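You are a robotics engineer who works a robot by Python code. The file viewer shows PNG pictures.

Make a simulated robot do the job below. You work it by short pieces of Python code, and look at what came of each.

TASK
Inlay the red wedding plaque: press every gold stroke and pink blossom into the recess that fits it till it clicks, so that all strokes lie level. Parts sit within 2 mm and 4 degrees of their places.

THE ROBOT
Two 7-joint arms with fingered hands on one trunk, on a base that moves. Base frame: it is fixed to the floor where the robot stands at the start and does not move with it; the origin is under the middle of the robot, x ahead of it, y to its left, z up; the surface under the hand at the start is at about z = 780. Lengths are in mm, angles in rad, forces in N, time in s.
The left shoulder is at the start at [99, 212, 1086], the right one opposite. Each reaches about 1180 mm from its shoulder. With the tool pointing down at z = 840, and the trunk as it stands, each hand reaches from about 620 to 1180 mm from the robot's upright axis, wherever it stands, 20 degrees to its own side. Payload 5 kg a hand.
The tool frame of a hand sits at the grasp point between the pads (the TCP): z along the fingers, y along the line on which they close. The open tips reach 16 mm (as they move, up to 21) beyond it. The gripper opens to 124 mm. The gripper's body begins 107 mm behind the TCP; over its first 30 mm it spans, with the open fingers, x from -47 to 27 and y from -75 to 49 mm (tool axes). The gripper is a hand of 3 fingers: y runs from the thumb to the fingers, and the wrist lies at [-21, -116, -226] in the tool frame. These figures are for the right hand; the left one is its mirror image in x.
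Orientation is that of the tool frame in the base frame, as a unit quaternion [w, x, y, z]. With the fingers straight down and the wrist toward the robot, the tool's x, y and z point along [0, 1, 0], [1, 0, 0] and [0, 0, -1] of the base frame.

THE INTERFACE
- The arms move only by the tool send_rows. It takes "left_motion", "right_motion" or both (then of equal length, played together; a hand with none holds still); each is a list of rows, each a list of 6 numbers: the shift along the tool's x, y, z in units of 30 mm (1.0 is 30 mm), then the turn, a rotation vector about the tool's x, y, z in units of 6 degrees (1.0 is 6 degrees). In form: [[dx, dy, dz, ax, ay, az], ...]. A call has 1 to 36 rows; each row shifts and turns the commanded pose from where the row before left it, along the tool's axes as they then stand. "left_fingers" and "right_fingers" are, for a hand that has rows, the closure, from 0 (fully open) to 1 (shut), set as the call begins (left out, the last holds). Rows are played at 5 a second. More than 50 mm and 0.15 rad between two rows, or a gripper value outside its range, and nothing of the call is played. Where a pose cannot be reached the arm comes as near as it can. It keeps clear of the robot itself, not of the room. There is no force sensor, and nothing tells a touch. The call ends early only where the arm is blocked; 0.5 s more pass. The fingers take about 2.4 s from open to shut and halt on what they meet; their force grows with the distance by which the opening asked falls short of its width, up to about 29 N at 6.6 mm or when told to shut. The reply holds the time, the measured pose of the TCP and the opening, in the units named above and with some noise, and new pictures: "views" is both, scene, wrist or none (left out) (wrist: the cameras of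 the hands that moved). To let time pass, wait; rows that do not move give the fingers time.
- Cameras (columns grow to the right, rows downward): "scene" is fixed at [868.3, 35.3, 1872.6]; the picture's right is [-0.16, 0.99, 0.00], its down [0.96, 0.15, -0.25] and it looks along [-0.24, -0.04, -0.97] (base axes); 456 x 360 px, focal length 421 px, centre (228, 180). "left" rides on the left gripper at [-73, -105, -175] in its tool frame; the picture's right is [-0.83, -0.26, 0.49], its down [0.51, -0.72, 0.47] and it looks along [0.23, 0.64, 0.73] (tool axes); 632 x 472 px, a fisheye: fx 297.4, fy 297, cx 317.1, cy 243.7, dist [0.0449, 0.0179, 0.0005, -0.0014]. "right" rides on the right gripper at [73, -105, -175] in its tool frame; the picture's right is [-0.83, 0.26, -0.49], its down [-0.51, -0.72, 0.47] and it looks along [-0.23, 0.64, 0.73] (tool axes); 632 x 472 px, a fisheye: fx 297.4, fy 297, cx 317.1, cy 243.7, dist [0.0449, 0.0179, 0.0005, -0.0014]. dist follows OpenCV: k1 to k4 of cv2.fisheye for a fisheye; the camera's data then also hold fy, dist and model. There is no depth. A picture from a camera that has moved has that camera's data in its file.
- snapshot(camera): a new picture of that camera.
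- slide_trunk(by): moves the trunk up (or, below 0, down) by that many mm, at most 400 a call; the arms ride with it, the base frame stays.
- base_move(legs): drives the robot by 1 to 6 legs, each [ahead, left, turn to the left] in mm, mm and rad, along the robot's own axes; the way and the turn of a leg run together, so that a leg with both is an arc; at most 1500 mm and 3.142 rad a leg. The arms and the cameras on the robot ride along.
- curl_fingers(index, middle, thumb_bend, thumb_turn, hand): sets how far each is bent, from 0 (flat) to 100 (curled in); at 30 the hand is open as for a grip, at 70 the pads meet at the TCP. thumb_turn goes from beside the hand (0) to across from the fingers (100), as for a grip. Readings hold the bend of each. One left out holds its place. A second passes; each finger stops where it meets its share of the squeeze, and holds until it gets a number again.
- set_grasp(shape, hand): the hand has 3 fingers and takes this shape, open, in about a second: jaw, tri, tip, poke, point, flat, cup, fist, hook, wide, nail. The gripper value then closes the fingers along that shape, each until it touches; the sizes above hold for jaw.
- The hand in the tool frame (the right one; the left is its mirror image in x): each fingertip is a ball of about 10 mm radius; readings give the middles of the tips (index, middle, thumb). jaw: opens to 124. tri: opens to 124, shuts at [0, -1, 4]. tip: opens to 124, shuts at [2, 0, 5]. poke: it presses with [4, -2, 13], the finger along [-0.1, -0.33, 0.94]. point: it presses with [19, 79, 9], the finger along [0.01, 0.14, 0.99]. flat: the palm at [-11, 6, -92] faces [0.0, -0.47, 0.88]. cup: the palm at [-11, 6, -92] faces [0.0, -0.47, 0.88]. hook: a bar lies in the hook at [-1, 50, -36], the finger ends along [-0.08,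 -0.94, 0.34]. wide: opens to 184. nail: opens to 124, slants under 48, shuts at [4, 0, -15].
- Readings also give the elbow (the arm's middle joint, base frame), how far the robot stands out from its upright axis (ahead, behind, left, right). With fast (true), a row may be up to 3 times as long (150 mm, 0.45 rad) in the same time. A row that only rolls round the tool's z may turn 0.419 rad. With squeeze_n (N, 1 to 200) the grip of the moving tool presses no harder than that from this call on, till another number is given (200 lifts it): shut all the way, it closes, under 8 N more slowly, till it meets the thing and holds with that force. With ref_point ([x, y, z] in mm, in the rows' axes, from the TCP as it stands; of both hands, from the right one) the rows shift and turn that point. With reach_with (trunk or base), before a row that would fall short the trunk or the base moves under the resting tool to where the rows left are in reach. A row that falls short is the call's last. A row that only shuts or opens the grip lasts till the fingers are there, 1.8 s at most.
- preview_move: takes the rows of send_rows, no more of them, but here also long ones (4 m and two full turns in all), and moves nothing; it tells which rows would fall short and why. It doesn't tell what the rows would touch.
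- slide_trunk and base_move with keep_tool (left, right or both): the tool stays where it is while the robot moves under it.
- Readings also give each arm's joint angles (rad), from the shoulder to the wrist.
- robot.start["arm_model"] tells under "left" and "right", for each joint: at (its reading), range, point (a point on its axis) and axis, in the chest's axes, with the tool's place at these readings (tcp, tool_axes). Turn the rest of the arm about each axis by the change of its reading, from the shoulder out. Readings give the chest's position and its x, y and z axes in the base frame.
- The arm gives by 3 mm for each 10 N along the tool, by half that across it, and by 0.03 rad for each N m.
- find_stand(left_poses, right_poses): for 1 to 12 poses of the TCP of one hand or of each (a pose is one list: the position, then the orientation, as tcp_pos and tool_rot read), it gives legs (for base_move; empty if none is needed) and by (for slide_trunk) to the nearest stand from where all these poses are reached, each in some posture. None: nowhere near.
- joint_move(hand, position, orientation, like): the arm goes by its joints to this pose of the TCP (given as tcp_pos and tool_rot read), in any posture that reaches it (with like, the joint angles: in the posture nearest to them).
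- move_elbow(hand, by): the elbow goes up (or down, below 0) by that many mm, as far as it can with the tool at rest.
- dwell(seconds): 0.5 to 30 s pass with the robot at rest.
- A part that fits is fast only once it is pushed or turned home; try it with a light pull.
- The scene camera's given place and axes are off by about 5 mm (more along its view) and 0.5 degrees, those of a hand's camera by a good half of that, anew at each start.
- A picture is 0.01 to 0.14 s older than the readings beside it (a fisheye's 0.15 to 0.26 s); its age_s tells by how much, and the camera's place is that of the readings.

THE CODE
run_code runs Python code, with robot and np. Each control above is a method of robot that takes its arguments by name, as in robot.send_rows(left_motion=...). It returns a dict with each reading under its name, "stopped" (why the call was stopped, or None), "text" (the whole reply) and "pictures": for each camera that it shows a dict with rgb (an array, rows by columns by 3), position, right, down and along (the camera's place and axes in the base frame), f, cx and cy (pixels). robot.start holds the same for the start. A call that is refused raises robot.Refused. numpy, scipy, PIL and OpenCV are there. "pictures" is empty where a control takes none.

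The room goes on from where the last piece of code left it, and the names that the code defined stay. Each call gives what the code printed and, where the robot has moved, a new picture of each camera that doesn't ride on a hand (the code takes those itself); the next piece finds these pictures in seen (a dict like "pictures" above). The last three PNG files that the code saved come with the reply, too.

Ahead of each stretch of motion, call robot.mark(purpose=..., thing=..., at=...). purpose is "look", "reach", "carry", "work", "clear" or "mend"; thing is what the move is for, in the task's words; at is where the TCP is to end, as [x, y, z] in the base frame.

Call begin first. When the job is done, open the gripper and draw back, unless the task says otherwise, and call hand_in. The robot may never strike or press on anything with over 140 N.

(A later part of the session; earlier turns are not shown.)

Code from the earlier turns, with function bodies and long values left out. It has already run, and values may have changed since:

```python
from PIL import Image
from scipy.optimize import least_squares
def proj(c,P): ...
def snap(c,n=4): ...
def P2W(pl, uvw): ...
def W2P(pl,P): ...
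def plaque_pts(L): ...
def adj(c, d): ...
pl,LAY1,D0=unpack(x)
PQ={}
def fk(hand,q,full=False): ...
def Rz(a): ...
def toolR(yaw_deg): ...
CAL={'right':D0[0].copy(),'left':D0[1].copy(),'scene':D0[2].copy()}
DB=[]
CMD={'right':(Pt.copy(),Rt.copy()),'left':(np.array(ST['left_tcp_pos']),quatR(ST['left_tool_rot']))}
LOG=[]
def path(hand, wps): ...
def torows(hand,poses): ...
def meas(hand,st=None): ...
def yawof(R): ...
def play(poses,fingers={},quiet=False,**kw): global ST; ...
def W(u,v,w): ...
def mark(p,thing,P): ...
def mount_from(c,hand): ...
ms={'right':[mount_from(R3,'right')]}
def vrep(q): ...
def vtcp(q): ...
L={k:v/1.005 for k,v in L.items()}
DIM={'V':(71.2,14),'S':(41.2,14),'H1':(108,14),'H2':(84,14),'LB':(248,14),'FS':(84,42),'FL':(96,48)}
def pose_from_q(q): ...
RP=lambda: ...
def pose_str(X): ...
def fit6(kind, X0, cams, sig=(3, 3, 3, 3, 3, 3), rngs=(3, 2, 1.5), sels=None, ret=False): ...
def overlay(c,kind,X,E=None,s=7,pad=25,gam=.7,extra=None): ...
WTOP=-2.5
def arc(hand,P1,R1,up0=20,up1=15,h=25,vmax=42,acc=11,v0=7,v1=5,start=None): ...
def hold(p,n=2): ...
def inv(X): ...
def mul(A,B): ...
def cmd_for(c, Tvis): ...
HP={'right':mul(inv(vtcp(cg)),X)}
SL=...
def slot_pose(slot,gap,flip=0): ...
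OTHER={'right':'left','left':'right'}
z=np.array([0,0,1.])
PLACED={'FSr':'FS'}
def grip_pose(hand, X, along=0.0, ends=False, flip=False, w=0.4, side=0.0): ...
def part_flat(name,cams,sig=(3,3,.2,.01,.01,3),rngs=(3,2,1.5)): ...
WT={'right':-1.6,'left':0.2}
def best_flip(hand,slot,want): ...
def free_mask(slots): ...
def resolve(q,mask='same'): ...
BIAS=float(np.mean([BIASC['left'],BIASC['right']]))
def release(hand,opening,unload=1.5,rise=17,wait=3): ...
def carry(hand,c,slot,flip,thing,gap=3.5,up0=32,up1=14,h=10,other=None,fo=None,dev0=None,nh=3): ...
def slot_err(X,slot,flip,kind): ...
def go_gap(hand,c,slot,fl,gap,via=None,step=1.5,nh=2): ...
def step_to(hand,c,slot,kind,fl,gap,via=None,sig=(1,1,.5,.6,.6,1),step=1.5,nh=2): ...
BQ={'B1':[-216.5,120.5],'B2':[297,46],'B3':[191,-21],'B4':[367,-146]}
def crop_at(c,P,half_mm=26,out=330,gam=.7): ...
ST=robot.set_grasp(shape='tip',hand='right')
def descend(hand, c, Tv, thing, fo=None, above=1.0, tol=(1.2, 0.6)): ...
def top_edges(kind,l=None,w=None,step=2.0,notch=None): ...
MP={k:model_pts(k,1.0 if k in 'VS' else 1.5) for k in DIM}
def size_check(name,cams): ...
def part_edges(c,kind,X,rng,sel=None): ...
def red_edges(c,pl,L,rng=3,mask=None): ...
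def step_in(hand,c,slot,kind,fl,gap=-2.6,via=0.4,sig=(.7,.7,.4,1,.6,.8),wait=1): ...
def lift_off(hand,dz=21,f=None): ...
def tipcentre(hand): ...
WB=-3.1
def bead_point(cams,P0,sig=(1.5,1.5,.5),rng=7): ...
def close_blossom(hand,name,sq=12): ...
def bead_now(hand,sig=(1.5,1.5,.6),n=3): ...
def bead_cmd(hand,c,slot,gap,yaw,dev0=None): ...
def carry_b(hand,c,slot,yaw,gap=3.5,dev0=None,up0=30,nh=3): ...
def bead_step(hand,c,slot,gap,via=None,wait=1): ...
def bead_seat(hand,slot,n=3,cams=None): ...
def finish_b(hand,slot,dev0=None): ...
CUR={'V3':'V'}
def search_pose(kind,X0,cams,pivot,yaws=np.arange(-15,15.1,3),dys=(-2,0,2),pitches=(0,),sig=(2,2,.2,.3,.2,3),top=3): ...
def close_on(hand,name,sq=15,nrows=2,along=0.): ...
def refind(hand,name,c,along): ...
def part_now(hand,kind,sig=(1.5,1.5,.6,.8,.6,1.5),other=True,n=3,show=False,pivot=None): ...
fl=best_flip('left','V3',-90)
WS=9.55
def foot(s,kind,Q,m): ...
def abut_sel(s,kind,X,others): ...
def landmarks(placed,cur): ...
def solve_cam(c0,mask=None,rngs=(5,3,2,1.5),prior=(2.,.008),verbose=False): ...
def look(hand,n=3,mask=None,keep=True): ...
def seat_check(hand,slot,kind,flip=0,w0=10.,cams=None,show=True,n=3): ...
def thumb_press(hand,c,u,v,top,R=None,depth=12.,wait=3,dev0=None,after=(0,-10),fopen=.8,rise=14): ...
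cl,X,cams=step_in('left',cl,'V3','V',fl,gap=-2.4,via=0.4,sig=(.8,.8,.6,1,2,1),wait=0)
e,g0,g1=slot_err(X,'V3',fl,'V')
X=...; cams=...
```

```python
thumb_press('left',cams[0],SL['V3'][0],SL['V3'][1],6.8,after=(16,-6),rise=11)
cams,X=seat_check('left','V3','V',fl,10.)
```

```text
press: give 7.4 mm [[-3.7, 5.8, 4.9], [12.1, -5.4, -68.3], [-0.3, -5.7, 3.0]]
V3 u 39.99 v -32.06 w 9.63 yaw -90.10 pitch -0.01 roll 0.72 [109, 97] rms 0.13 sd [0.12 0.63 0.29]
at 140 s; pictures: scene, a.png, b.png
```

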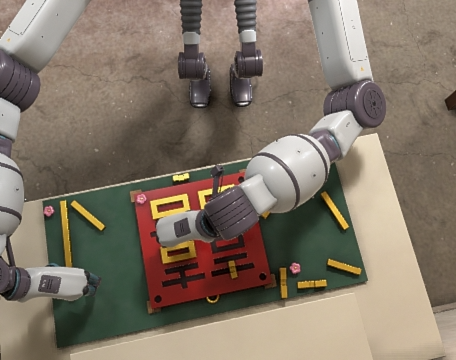

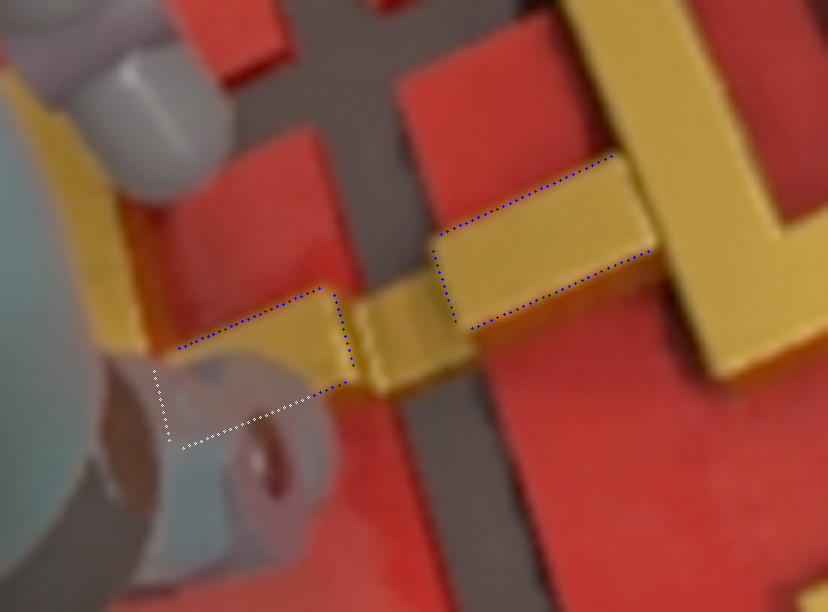

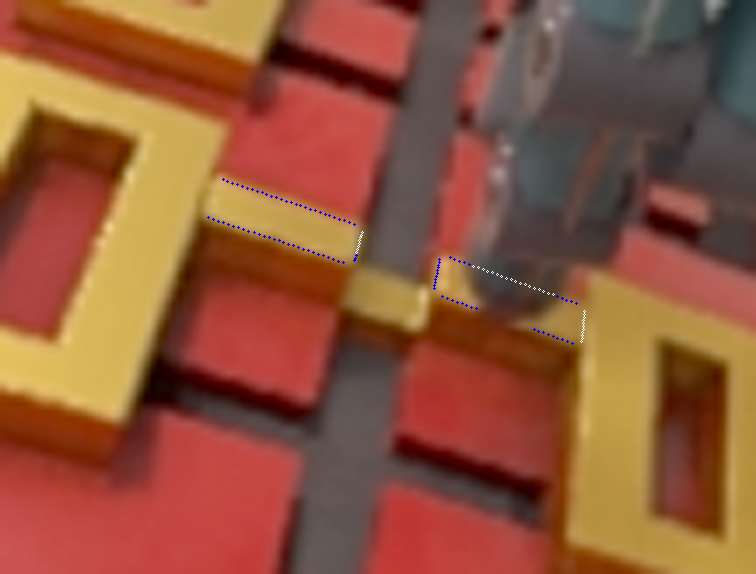

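```python
PLACED['V3']='V'; CUR={}
cl,cr=cams
XV=pose_from_q(PQ['Vc'])
def v_grip(hand,X,along,flip,w,pre=7.,side=0.):
    P,R=grip_pose(hand,X,along=along,flip=flip,w=w,side=side); R=Rz(np.radians(pre if hand=='left' else -pre))@R
    return P+R@[1.2 if hand=='left' else -1.2,1.0,0],R
TgL=v_grip('left',XV,16.5,True,33); print(W2P(pl,TgL[0]),yawof(TgL[1]))
Rb=toolR(10); TgR=(W(BQ['B2'][0],BQ['B2'][1],WT['right']+1.8)+Rb@[-1.5,1.2,0],Rb)
pL=arc('left',*TgL,up0=2,up1=3,h=6); Tc=cmd_for(cr,(TgR[0]+19*z,Rb)); pr=path('right',[(Tc[0],Tc[1],20,0.115)])
n=max(len(pL),len(pr))+2
print(robot.preview_move(left_motion=torows('left',pL+[(TgL[0]-32*z,TgL[1])]))['text'])
mark('reach','pink blossom; upright gold stroke',TgR[0])
play({'left':hold(pL,n-len(pL)),'right':hold(pr,n-len(pr))},{'left':0.83,'right':0.71})
cr=look('right'); vrep(cr)
cr=descend('right',cr,TgR,'pink blossom',above=0.4,tol=(1.6,.8))
cr=close_blossom('right','B2')
```

```text
[-178.8  -32.8   33. ] -132.2722638887984
every row is in reach
left fingertips at the last pose, as now bent (base frame): [[653.0, 94.0, 805.0], [677.0, 113.0, 867.0], [672.0, 135.0, 807.0]]
left t=142.8 tcp [-178.97  -35.2    33.68] yaw -132.29 dev [-0.18 -2.41  0.68] [ 0.    0.   -0.02] w 20.7 tips [[-2.2, 20.0, 5.1], [13.0, -4.6, -57.8], [0.2, -20.8, 2.3]]  
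right t=142.8 tcp [301.88  49.02  19.38] yaw 10.32 dev [-0.72  0.33 -1.13] [0.1  0.22 0.18] w 35.8 tips [[0.9, 26.9, 4.5], [-12.5, -3.6, -56.2], [-0.6, -27.8, 3.7]]  
 vis tcp [301.87  48.75  18.26] yaw 10.30 dev [-0.73  0.06 -2.24] [0.09 0.26 0.16] n 644 rms 0.08
 vis tcp [299.92  49.48   1.64] yaw 9.82 dev [-1.47  0.95 -1.2 ] [ 0.08  0.31 -0.02] n 567 rms 0.08
 vis tcp [301.17  48.    -0.43] yaw 9.79 dev [-0.97  0.35 -1.83] [ 0.03  0.35 -0.24] n 561 rms 0.08
right t=146.7 tcp [302.66  48.83   1.28] yaw 9.75 dev [ 0.53  1.19 -0.12] [ 0.08  0.31 -0.27] w 18.1 tips [[1.7, 19.2, 5.1], [-12.9, -4.7, -66.3], [-1.3, -19.7, 2.7]]  
 vis tcp [301.07  48.09  -0.38] yaw 9.80 dev [-1.06  0.45 -1.78] [ 0.06  0.36 -0.22] n 559 rms 0.08
 bead [298.74  47.75  -3.1 ] 1 in hand [2.36 0.06 2.72]
at 147 s; pictures: scene, a.png
```

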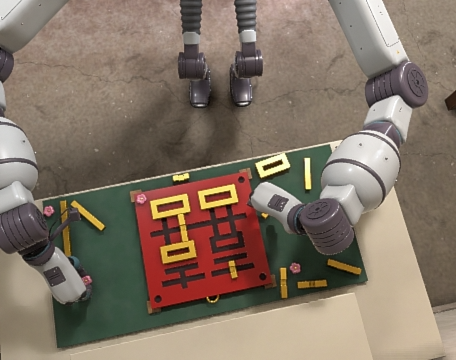

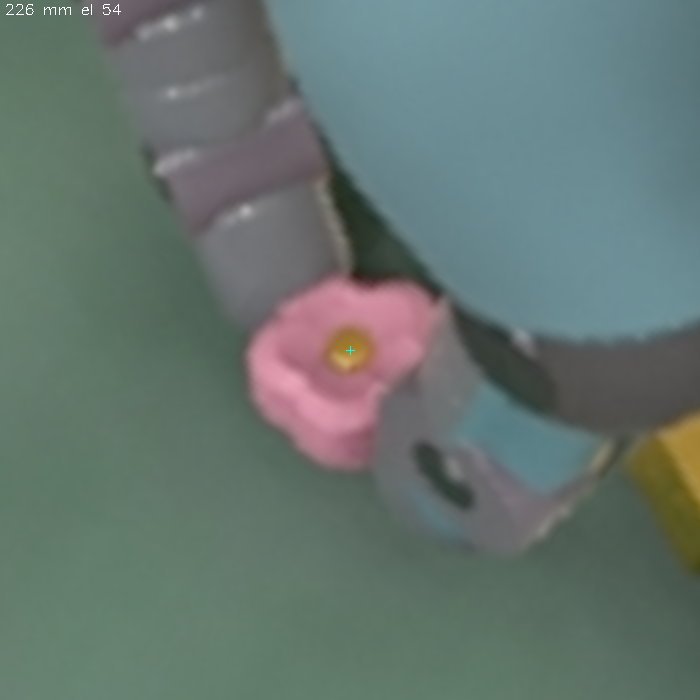

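```python
CUR={'Bfr':'B'}
carry_b('right',cr,'Bfr',10,gap=3,dev0=(-.8,0.3,-1.4),up0=26)
cr,q,cams=bead_now('right'); err=np.hypot(q[0]-SL['Bfr'][0],q[1]-SL['Bfr'][1]); print(err)
```

```text
right t=149.7 tcp [134.33 126.29  23.38] yaw 10.32 dev [0.27 0.27 1.36] [0.22 0.1  0.1 ] w 16.7 tips [[1.7, 19.2, 5.1], [-11.8, -1.9, -71.3], [2.7, -19.1, 3.9]]  
 vis tcp [132.86 127.15  21.  ] yaw 10.33 dev [-1.21  1.13 -1.02] [ 0.16 -0.02  0.1 ] n 738 rms 0.10
 bead [129.56 126.52  18.2 ] gap 3.30 views 1 slip [-0.96 -0.29 -0.07]
1.472226410488855
at 150 s; pictures: scene, a.png
```

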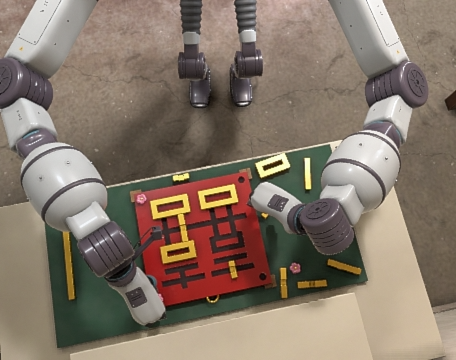

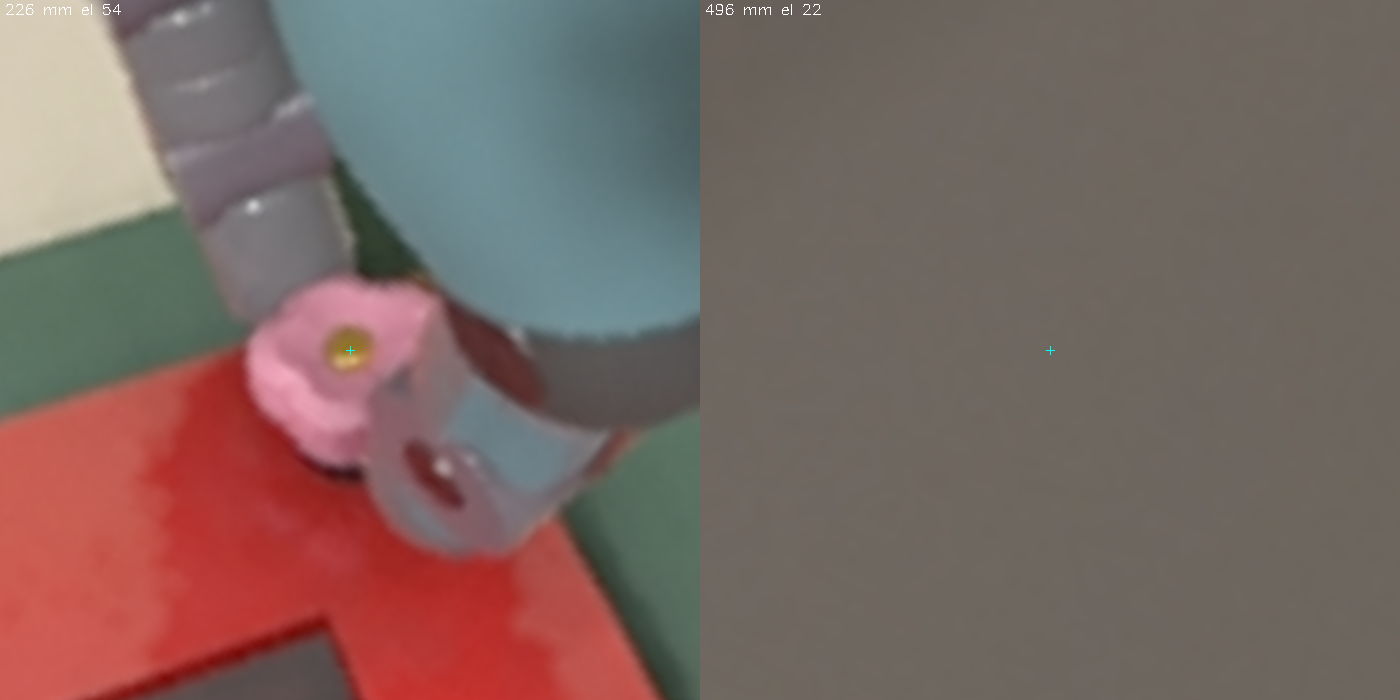

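```python
cr,q,cams=bead_step('right',cr,'Bfr',0.8)
err=np.hypot(q[0]-SL['Bfr'][0],q[1]-SL['Bfr'][1]); print(err)
if err<1.3:
    mark('work','pink blossom',CMD['right'][0]-3*z)
    cr,q,cams=bead_step('right',cr,'Bfr',-2.2,via=min(0.6,q[2]-WB-18),wait=0)
```

```text
vis tcp [134.12 126.69  18.35] yaw 10.34 dev [-1.32  1.19 -1.16] [0.22 0.13 0.12] n 736 rms 0.11
 bead [130.69 126.13  15.57] gap 0.67 views 1 slip [-0.13  0.09  0.  ]
0.2888111931412369
 vis tcp [134.14 126.62  16.17] yaw 10.33 dev [-1.54  1.28 -0.48] [0.28 0.25 0.1 ] n 730 rms 0.10
 bead [130.96 126.12  13.39] gap -1.51 views 1 slip [0.26 0.07 0.01]
at 152 s; pictures: scene, a.png
```

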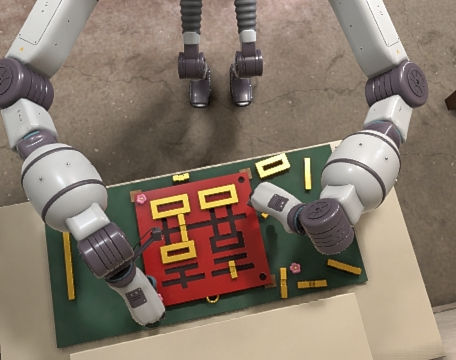

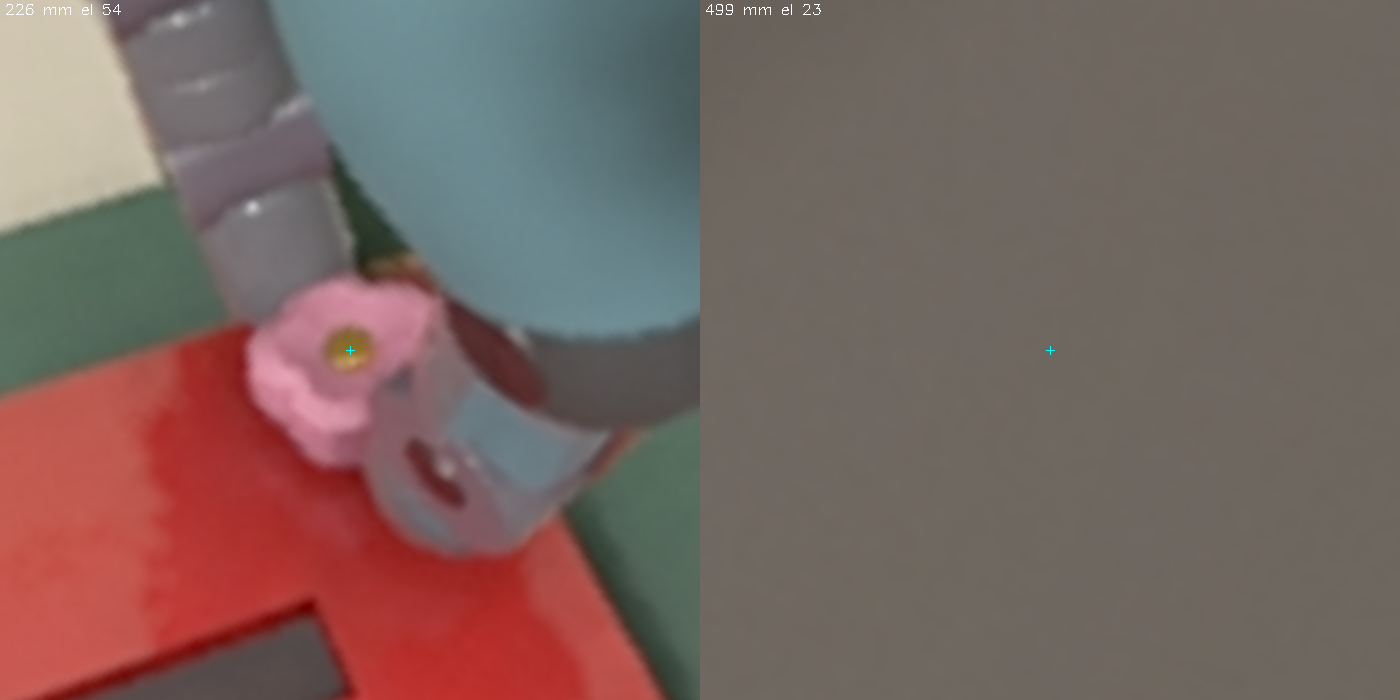

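```python
def finish_b(hand,slot):
    release(hand,33,unload=1.0,rise=17,wait=2); cams,q=bead_seat(hand,slot,2)
    if q[2]>12: print('NOT IN'); return cams,q
    thumb_press(hand,cams[0],SL[slot][0],SL[slot][1],10.,after=(0,-14),fopen=.75,rise=11,wait=4)
    return bead_seat(hand,slot)
cams,q=finish_b('right','Bfr')
```

```text
right t=153.4 tcp [135.43 126.95  33.38] yaw 10.26 dev [-0.24  1.61 -1.27] [0.26 0.33 0.04] w 33.2 tips [[2.3, 26.2, 5.1], [-11.4, -4.5, -57.7], [-0.2, -27.2, 3.6]]  
Bfr bead [130.73 126.06   9.19] views 1
 press: give 11.9 mm [[4.2, 5.8, 4.6], [-11.3, -5.6, -63.8], [-4.5, -9.0, 2.7]]
Bfr bead [130.77 126.04   8.77] views 1
at 158 s; pictures: scene, a.png
```

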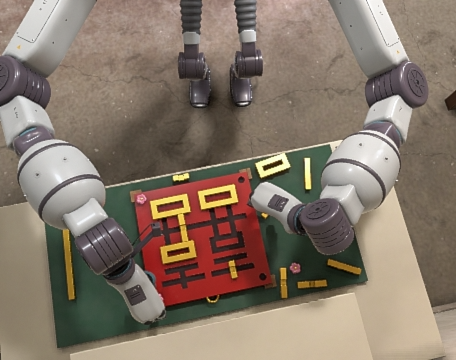

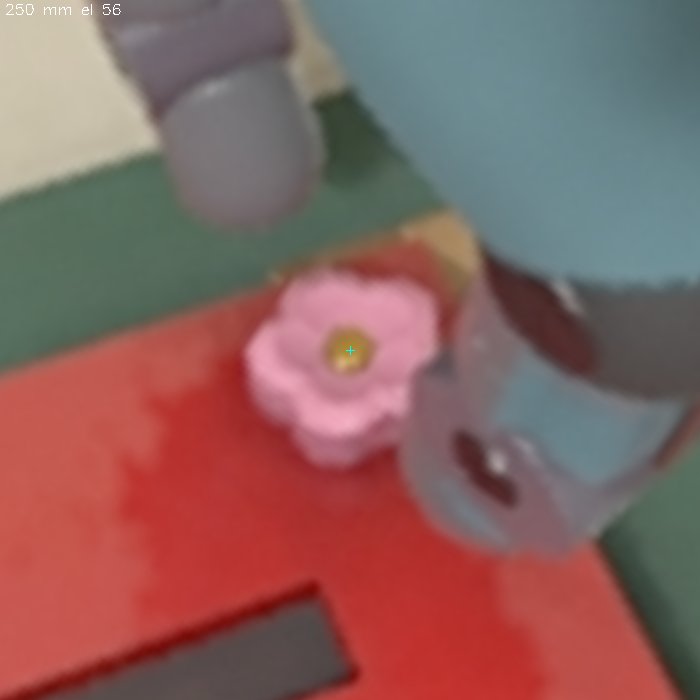

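```python
PLACED['Bfr']='B'; CUR={}
Rb=toolR(22); Tb=(W(BQ['B4'][0],BQ['B4'][1],28),Rb)
mark('reach','pink blossom',Tb[0]-28*z)
play({'right':hold(arc('right',*Tb,up0=0.1,up1=3,h=8),1)},{'right':0.71})
cl=look('left'); vrep(cl)
XV,inf=part_flat('Vc',[cl])
TgL=v_grip('left',XV,16.5,True,WT['left']+2.0); TgL=(TgL[0]+TgL[1]@[0,-1,0],TgL[1])
cl=descend('left',cl,TgL,'upright gold stroke',above=0.2,tol=(1.6,.8))
cl,X,inf=close_on('left','Vc',along=16.5)
```

```text
right t=161.1 tcp [ 371.66 -144.69   28.28] yaw 21.75 dev [0.98 1.07 0.28] [-0.15 -0.06 -0.25] w 34.5 tips [[1.1, 28.5, 4.6], [-13.1, -4.8, -56.1], [0.5, -29.0, 4.1]]  
 vis tcp [-179.79  -32.63   33.38] yaw -132.27 dev [-0.99  0.17  0.38] [ 0.05 -0.02  0.01] n 0 rms 0.00
Vc u -193.17 v -43.40 w -2.50 yaw 40.73 pitch 0.00 roll 0.00 [0] rms 0.00
 vis tcp [-176.98  -32.45    2.01] yaw -132.23 dev [ 1.56 -0.16  0.49] [-0.06  0.    0.05] n 0 rms 0.00
 vis tcp [-180.25  -32.      1.8 ] yaw -132.33 dev [ 0.85 -0.03  0.59] [-0.09  0.06 -0.  ] n 0 rms 0.00
left t=165.0 tcp [-178.96  -32.33    1.98] yaw -132.18 dev [ 2.14 -0.36  0.77] [-0.06  0.    0.15] w 13.2 tips [[-2.8, 12.7, 5.3], [12.6, -5.8, -65.6], [0.9, -16.0, 2.8]]  
 vis tcp [-180.04  -31.97    1.79] yaw -132.33 dev [ 1.06 -0.    0.58] [-0.08  0.06 -0.01] n 0 rms 0.00
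Vc u -194.67 v -41.60 w -2.50 yaw 25.73 pitch 0.00 roll 0.00 [0] rms 0.00  in hand [-16.96  -4.33   4.3 ]
at 165 s; pictures: scene, c.png
```

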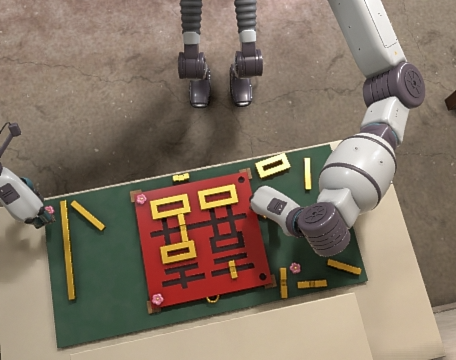

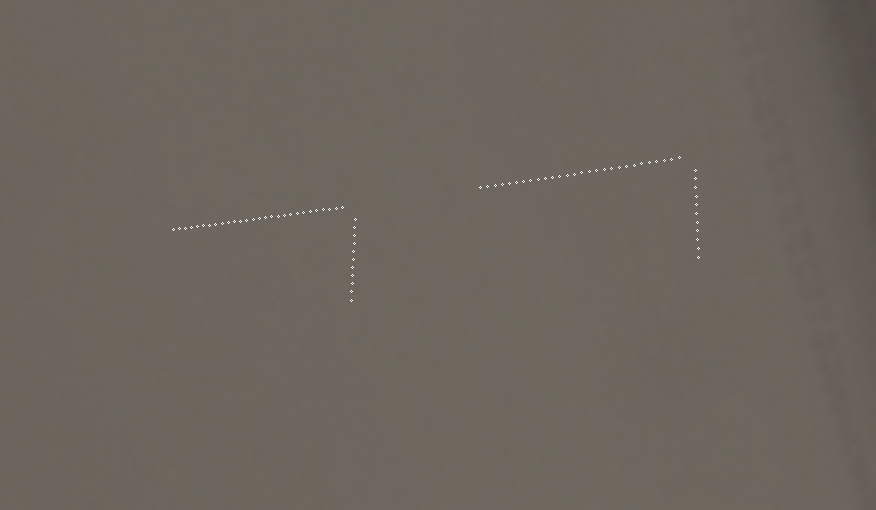

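```python
cr=look('right'); vrep(cr); S3=snap('scene',4); S3['cam']='scene'
Image.fromarray(np.hstack([cl['rgb'],cr['rgb']])).save('a.png')
P=W(-190,-40,0); Image.fromarray(np.hstack([crop_at(cr,P,70,700),crop_at(adj(S3,CAL['scene']),P,70,700)])).save('b.png')
print(ST['left_joint angles'],ST['left_elbow'])
```

```text
vis tcp [ 369.18 -145.8    26.45] yaw 21.76 dev [-1.49 -0.05 -1.55] [ 0.06 -0.13 -0.24] n 1135 rms 0.17
[1.723, 0.522, -0.885, 1.415, 1.731, -1.777, -1.302] [335.3, 379.3, 910.6]
at 165 s; pictures: a.png, b.png
```

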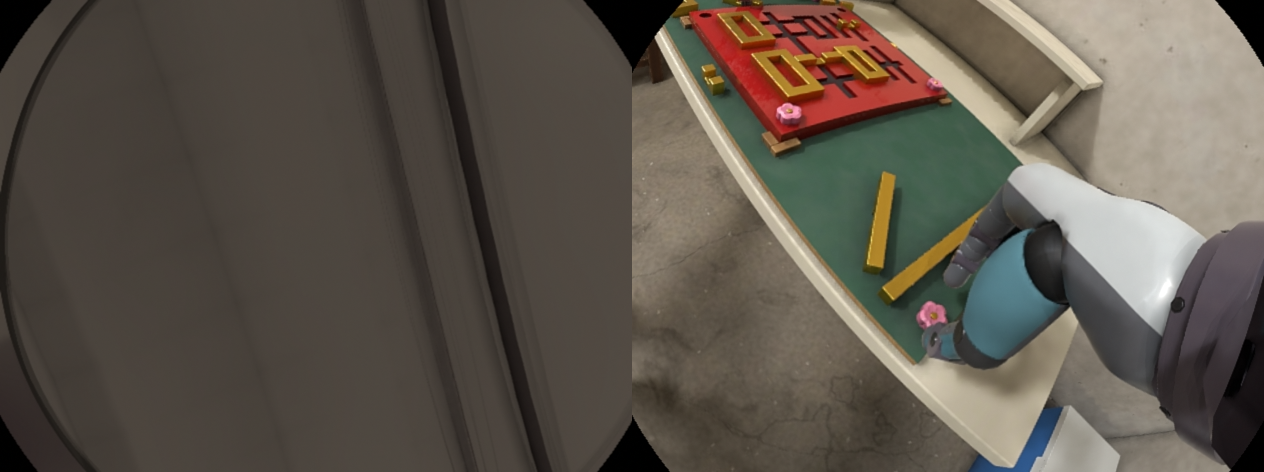

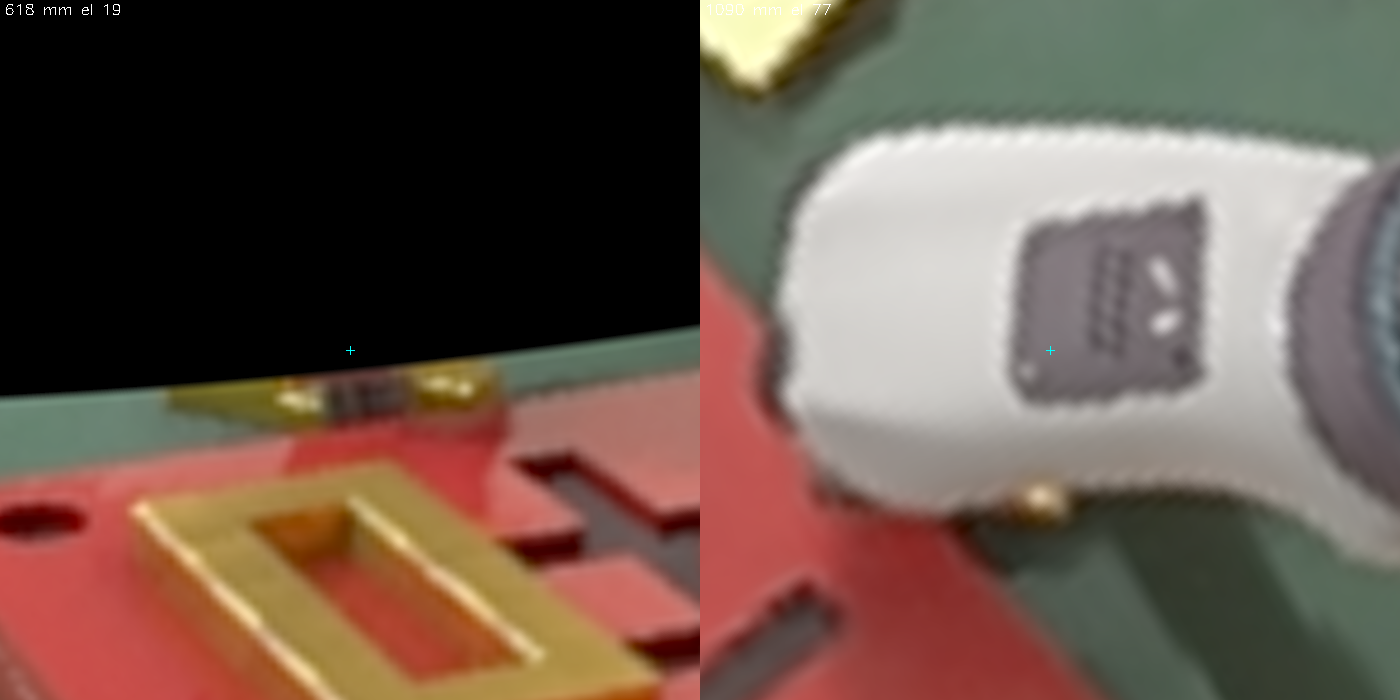

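```python
def cam_clear(hand,q):
    p,R,pts,ax=fk(hand,q,True); C=p+R@[73 if hand=='right' else -73,-105,-175]; a,b=pts[3],pts[5]
    t=np.clip((C-a)@(b-a)/((b-a)@(b-a)),0,1); return np.linalg.norm(C-a-t*(b-a))
print([(l[0],round(l[1]),round(yawof(l[2][1])),round(cam_clear(l[0],l[8]))) for l in LOG if cam_clear(l[0],l[8])<110][::3])
X=pose_from_q([-193.2,-43.4,np.radians(41.5),WTOP]); HP['left']=mul(inv(vtcp(cl)),X); print(HP['left'][0])
fl=best_flip('left','V4',-90); CUR={'V4':'V'}
carry('left',cl,'V4',fl,'upright gold stroke',gap=16,up0=34,up1=7,h=8,dev0=(0,-1.5,1.5))
cl=look('left',3); cr=look('right',3,keep=False); cams=[cl,cr]; vrep(cl); Xp=mul(vtcp(cl),HP['left']); print(pose_str(Xp))
best=None
for dx in (-2.5,0,2.5):
    X1,inf=search_pose('V',(Xp[0]+Xp[1]@[dx,0,0],Xp[1]),cams,np.array([16.5,0,-3.]),yaws=(-6,-3,0,3,6),dys=(-2,0,2),sig=(3,3,2,2,3,3),top=2)
    sc=sum(inf['n'])/(1+(inf['rms']/.25)**2)
    if best is None or sc>best[0]: best=(sc,X1,inf)
_,X,inf=best; HP['left']=mul(inv(vtcp(cl)),X); print(pose_str(X),inf['n'],inf['rms'],HP['left'][0]); print('  corner err %.2f, gap %.2f..%.2f'%slot_err(X,'V4',fl,'V'))
Image.fromarray(overlay(cl,'V',X,inf['E'][0],s=6)).save('a.png'); Image.fromarray(overlay(cr,'V',X,inf['E'][1],s=7)).save('b.png')
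```

```text
[('right', 11, 2, 108), ('right', 15, 1, 108), ('right', 20, 0, 108), ('right', 24, 0, 108), ('right', 30, 0, 108), ('right', 34, 0, 108), ('left', 40, -85, 70), ('left', 44, -85, 70), ('left', 50, 0, 108), ('left', 58, -76, 92), ('right', 61, 68, 57), ('left', 68, -76, 92), ('right', 72, 1, 108), ('left', 83, -76, 92), ('left', 88, 0, 108), ('left', 92, 0, 108), ('left', 99, 0, 108), ('right', 104, 57, 87), ('right', 110, 0, 108), ('right', 118, 0, 108), ('left', 124, -12, 108), ('left', 130, -81, 100), ('left', 134, -86, 96), ('left', 140, -86, 96), ('right', 144, 10, 108), ('right', 150, 10, 108), ('right', 153, 10, 108), ('right', 161, 22, 107), ('left', 165, -132, 25)]
[-17.3   -2.03   4.3 ]
left t=168.4 tcp [ 84.98 -14.54  36.38] yaw -84.15 dev [ 0.87 -1.57  2.09] [ 0.11 -0.05 -0.33] w 13.2 tips [[-2.8, 12.7, 5.3], [12.7, -3.4, -71.2], [0.9, -16.0, 2.8]]  
 vis tcp [ 85.35 -15.27  35.73] yaw -84.12 dev [ 1.24 -2.29  1.45] [ 0.29 -0.05 -0.3 ] n 620 rms 0.20
u 85.08 v -32.67 w 31.38 yaw 89.71 pitch -0.23 roll 0.31
u 84.15 v -32.75 w 31.68 yaw 87.30 pitch -0.71 roll 1.87 [145, 135] 0.1417143249150396 [-17.29  -2.97   4.  ]
  corner err 1.99, gap 15.52..16.86
at 168 s; pictures: scene, a.png, b.png
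```

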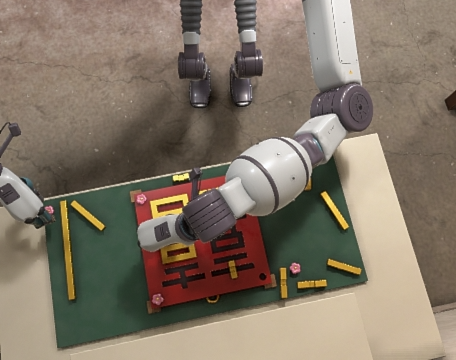

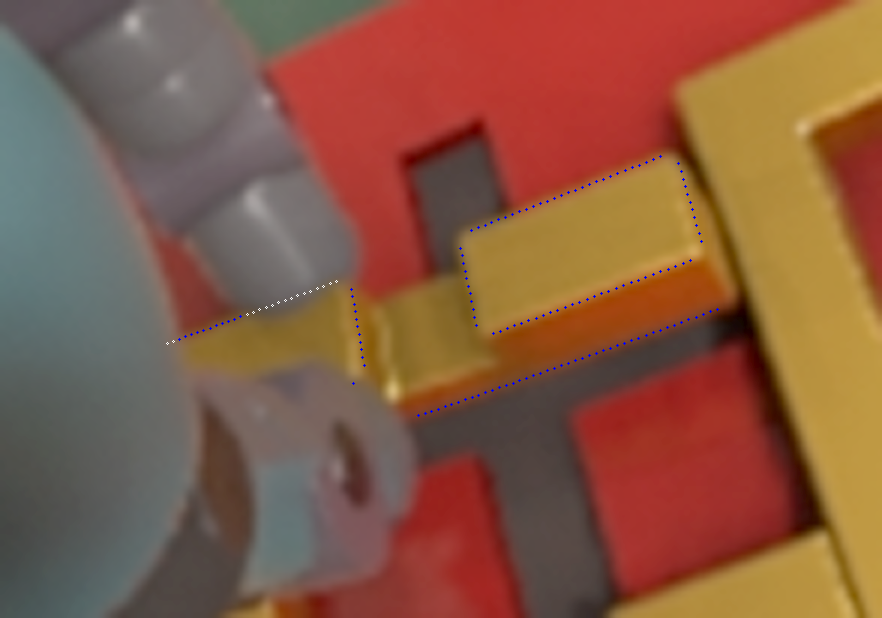

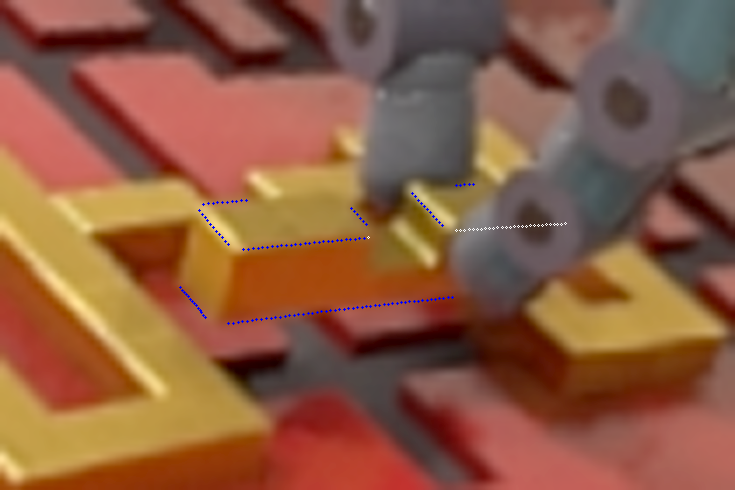

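```python
def lower_between(hand,c,slot,kind,fl,thing,sig=(.8,.8,.6,1,2,1)):
    c,X,cams=step_to(hand,c,slot,kind,fl,12.0,step=2.5,sig=(.8,.8,.5,1,1,1))
    if slot_err(X,slot,fl,kind)[0]>1.4:
        c,X,cams=step_to(hand,c,slot,kind,fl,11.6,step=2.5,sig=(.8,.8,.5,1,1,1))
        if slot_err(X,slot,fl,kind)[0]>1.4: return c,X,cams,False
    mark('work',thing,CMD[hand][0]-14*z); g=slot_err(X,slot,fl,kind)
    c,X,cams=step_in(hand,c,slot,kind,fl,gap=1.2,via=min(11.4,(g[1]+g[2])/2),sig=sig,wait=0 if g[0]<.7 else 1)
    e,g0,g1=slot_err(X,slot,fl,kind)
    if e>1.4 or g1>3.5: return c,X,cams,False
    c,X,cams=step_in(hand,c,slot,kind,fl,gap=-2.6,via=min(0.5,(g0+g1)/2),sig=sig,wait=0 if e<.6 else 1)
    e,g0,g1=slot_err(X,slot,fl,kind)
    return c,X,cams,g1<-0.7 and e<1.2
cl,X,cams,ok=lower_between('left',cl,'V4','V',fl,'upright gold stroke'); print(ok)
```

```text
vis tcp [ 83.86 -14.43  32.02] yaw -81.22 dev [ 0.9  -2.4   2.12] [ 0.26  0.04 -0.1 ] n 610 rms 0.18
 part u 83.66 v -32.06 w 28.28 yaw 90.30 pitch -0.26 roll 0.06 gap 12.78 [138, 137] rms 0.17 slip [-0.05 -0.    0.08] [ 0.05 -0.35  0.11] sd [0.11 0.12 0.15 0.51 0.37 0.3 ]
  corner err 0.49, gap 12.61..12.95
 vis tcp [ 83.55 -14.5   24.77] yaw -81.26 dev [ 0.22 -2.65  6.53] [0.05 0.04 0.15] n 604 rms 0.20
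 part u 84.05 v -32.89 w 20.70 yaw 92.98 pitch -4.70 roll -0.86 gap 5.20 [140, 135] rms 0.13 slip [-0.74 -0.69 -0.44] [-0.55 -4.81  2.68] sd [0.11 0.11 0.15 0.51 0.42 0.27]
  corner err 2.13, gap 2.23..8.28
False
at 172 s; pictures: scene, a.png, b.png
```

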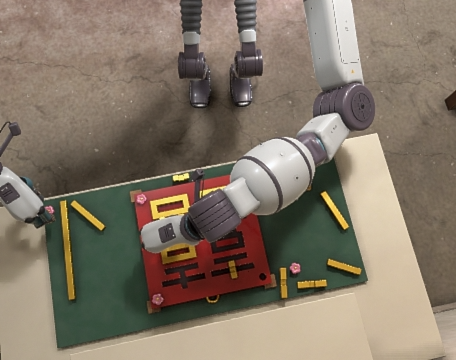

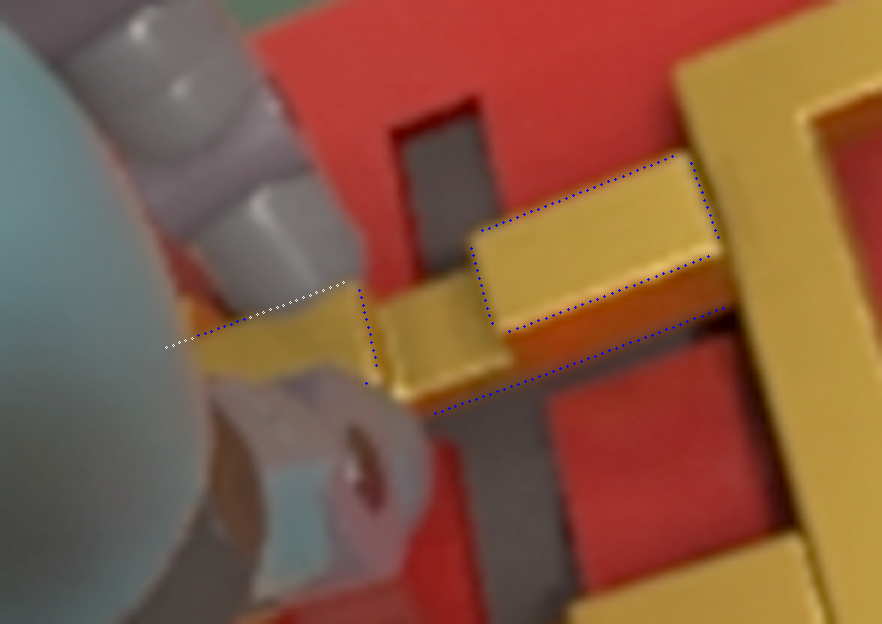

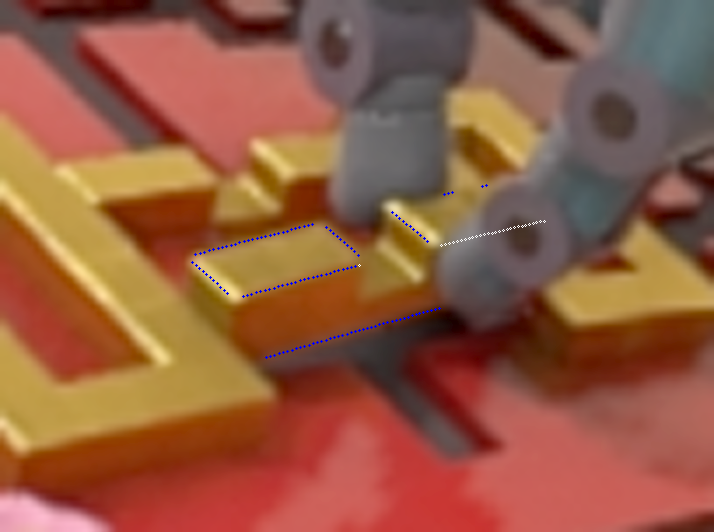

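```python
def cmd_dev(c,Tv,dev0):
    Tc=cmd_for(c,Tv); return (Tv[0]-RP()@np.array(dev0,float),Tc[1])
Tv=mul(slot_pose('V4',8.8,fl),inv(HP['left'])); Tc=cmd_dev(cl,Tv,(0.6,-2.3,1.6))
mark('mend','upright gold stroke',Tc[0])
P,R=CMD['left']
play({'left':hold([(P+2.5*z,R),(P+4.5*z,R)]+path('left',[(P+4.5*z,R,9),(Tc[0],Tc[1],1.2,0.025)])[1:],2)},quiet=True)
cl,X,cams=part_now('left','V',sig=(1,1,1,1.5,3,2),show=True,pivot=16.5); print('  corner err %.2f, gap %.2f..%.2f'%slot_err(X,'V4',fl,'V'))
```

```text
vis tcp [ 84.47 -12.27  26.16] yaw -84.02 dev [ 0.62 -1.33  0.92] [0.19 0.12 0.26] n 620 rms 0.20
 part u 84.01 v -30.74 w 24.08 yaw 89.89 pitch 4.92 roll 0.75 gap 8.58 [144, 135] rms 0.18 slip [ 0.19 -0.    0.45] [ 0.6   4.89 -0.26] sd [0.11 0.12 0.17 0.56 0.4  0.31]
  corner err 0.32, gap 5.50..11.79
at 173 s; pictures: scene, a.png, b.png
```

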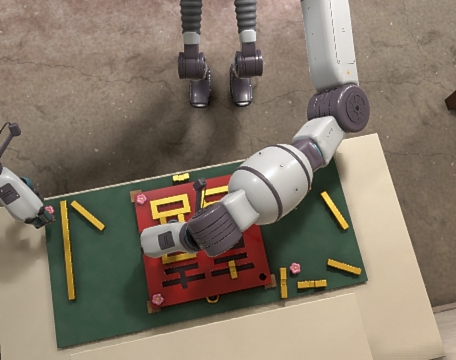

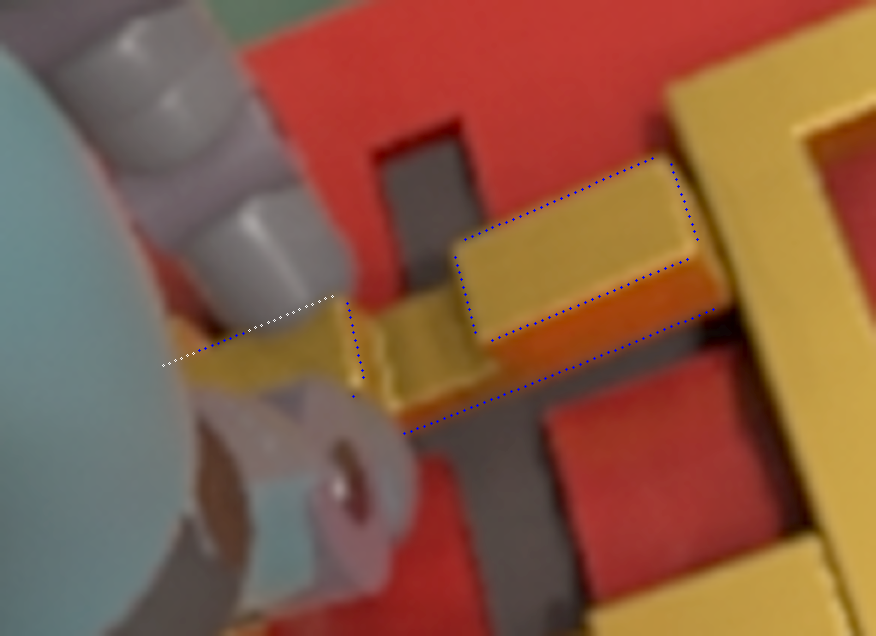

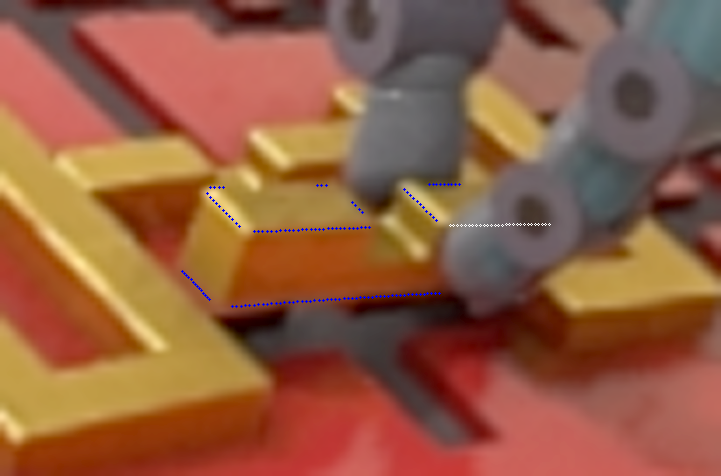

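```python
Xd=slot_pose('V4',5.0,fl); Xd=(Xd[0]+RP()@[0,0.15,0],Xd[1]); Tc=cmd_for(cl,mul(Xd,inv(HP['left'])))
play({'left':hold(path('left',[(Tc[0],Tc[1],1.0,0.022)]),2)},quiet=True)
cl,X,cams=part_now('left','V',sig=(1,1,1,1.5,3,2),show=True,pivot=16.5); print('  corner err %.2f, gap %.2f..%.2f'%slot_err(X,'V4',fl,'V'))
```

```text
vis tcp [ 84.07 -14.1   24.13] yaw -84.13 dev [ 0.37 -1.91  0.89] [ 0.08 -0.05  0.08] n 612 rms 0.19
 part u 83.53 v -32.28 w 20.25 yaw 90.12 pitch -1.82 roll 0.11 gap 4.75 [144, 122] rms 0.12 slip [ 0.04  0.11 -0.18] [ 0.28 -1.7   0.3 ] sd [0.11 0.11 0.16 0.55 0.41 0.28]
  corner err 0.52, gap 3.62..5.91
at 175 s; pictures: scene, a.png, b.png
```

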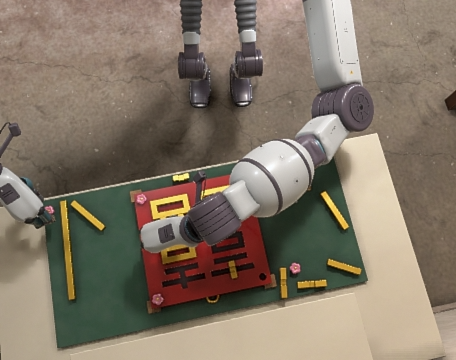

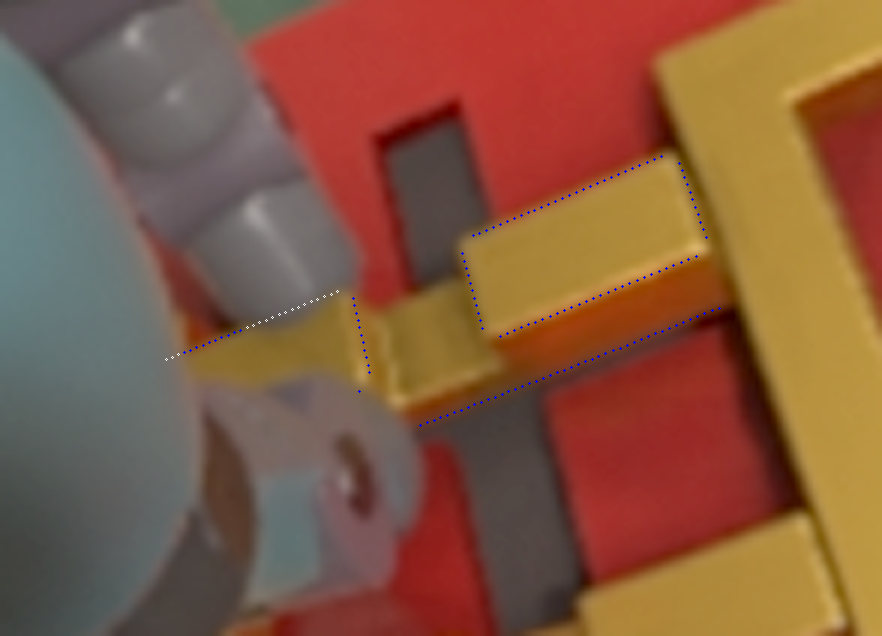

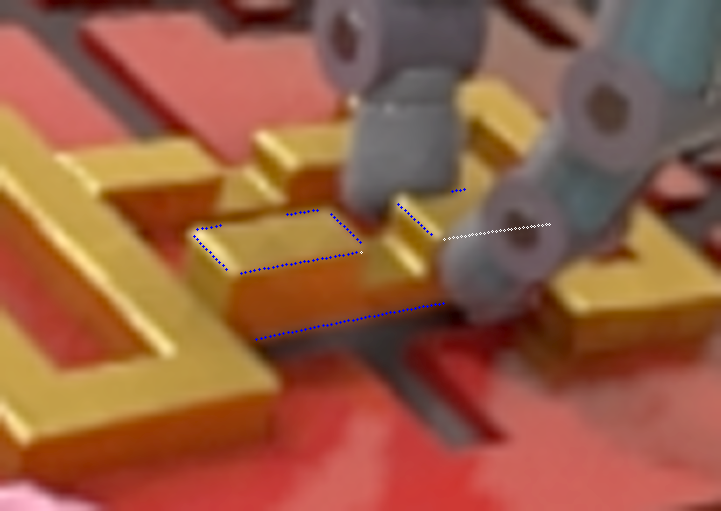

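```python
mark('work','upright gold stroke',CMD['left'][0]-7.3*z)
P,R=CMD['left']; d=RP()@[0.4,-0.3,0]
play({'left':hold([(P+d-0.5*z,R)]+[(P+d-a*z,R) for a in (1.8,3.2,4.6,6,7.3)],2)},quiet=True)
cl,X,cams=part_now('left','V',sig=(1,1,1,1.5,3,2),show=True); print('  corner err %.2f, gap %.2f..%.2f'%slot_err(X,'V4',fl,'V'))
```

```text
vis tcp [ 85.25 -14.08  17.09] yaw -84.09 dev [ 1.15 -1.58  1.15] [0.06 0.03 0.12] n 606 rms 0.21
 part u 84.61 v -32.24 w 13.38 yaw 90.11 pitch -1.73 roll 0.03 gap -2.12 [100, 90] rms 0.16 slip [0.02 0.12 0.14] [-0.1   0.02 -0.04] sd [0.12 0.14 0.21 0.7  0.51 0.34]
  corner err 0.71, gap -3.19..-1.04
at 176 s; pictures: scene, a.png, b.png
```

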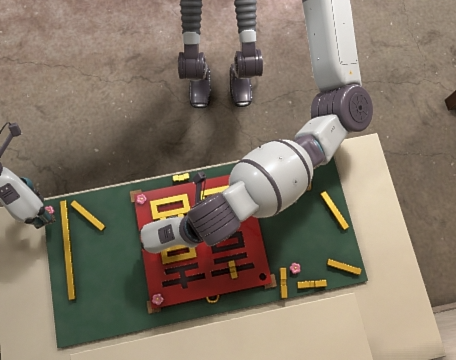

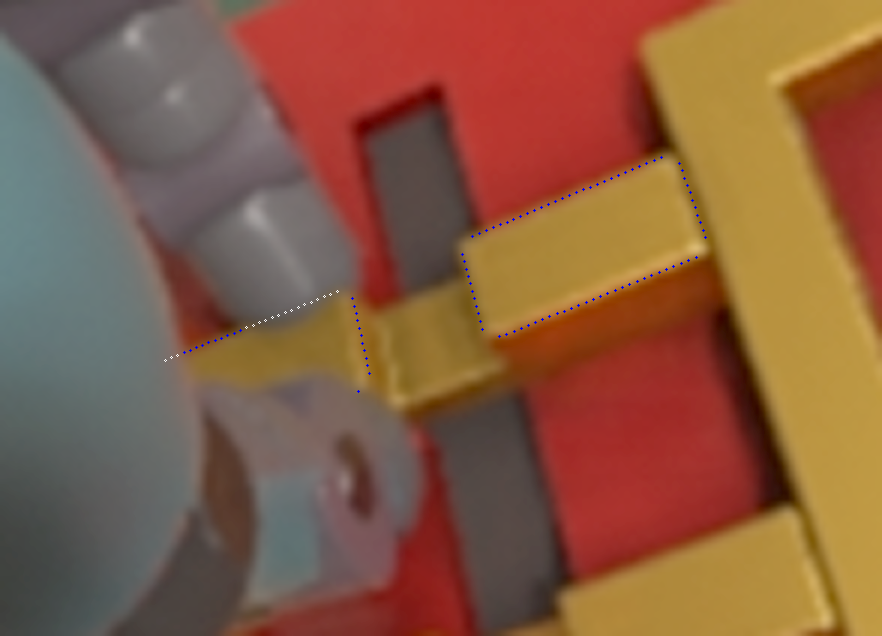

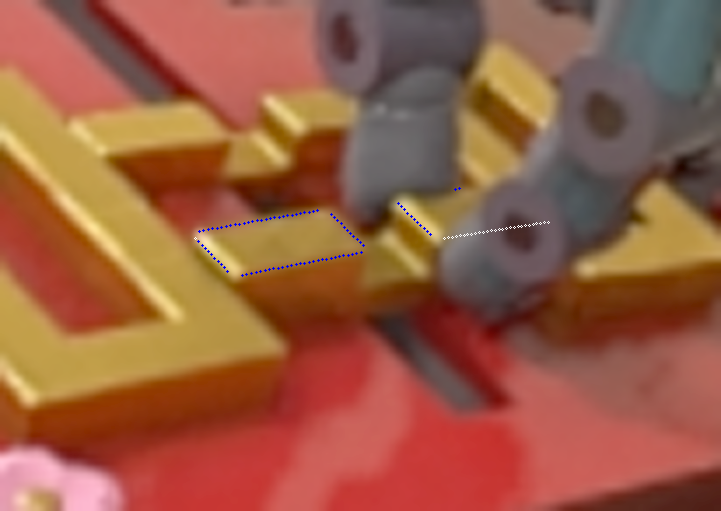

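```python
def finish_v(hand,slot,fl,R=None):
    release(hand,21,unload=1.0,wait=2); cams,X=seat_check(hand,slot,'V',fl,10.7,n=2)
    e,g0,g1=slot_err(X,slot,fl,'V')
    if g1>-3 or e>1.3: print('NOT IN',e,g0,g1); return cams,X
    thumb_press(hand,cams[0],SL[slot][0],SL[slot][1],3.8,R=R,after=(16,-6),rise=11,depth=11)
    return seat_check(hand,slot,'V',fl,10.)
cams,X=finish_v('left','V4',fl)
for s in ('Bnr','Bfr'): bead_seat('left',s,cams=cams)
```

```text
left t=178.9 tcp [ 85.75 -12.48  34.68] yaw -84.11 dev [1.65 0.01 0.74] [0.01 0.11 0.1 ] w 21.3 tips [[-2.2, 19.4, 4.7], [12.7, -4.6, -56.5], [0.1, -21.3, 4.0]]  
V4 u 83.89 v -31.91 w 10.83 yaw 89.51 pitch -0.11 roll -0.01 [112, 116] rms 0.10 sd [0.1  0.59 0.27]
 press: give 8.3 mm [[-4.0, 4.7, 5.4], [12.8, -4.1, -66.4], [0.5, -7.2, 3.0]]
V4 u 83.94 v -32.08 w 9.64 yaw 89.53 pitch -0.03 roll 0.28 [111, 126] rms 0.13 sd [0.1  0.61 0.26]
Bnr bead [ 131.05 -125.95    9.18] views 2
  no bead
Bfr bead [130.93 125.97   9.5 ] views 0
at 183 s; pictures: scene, b.png, a.png
```

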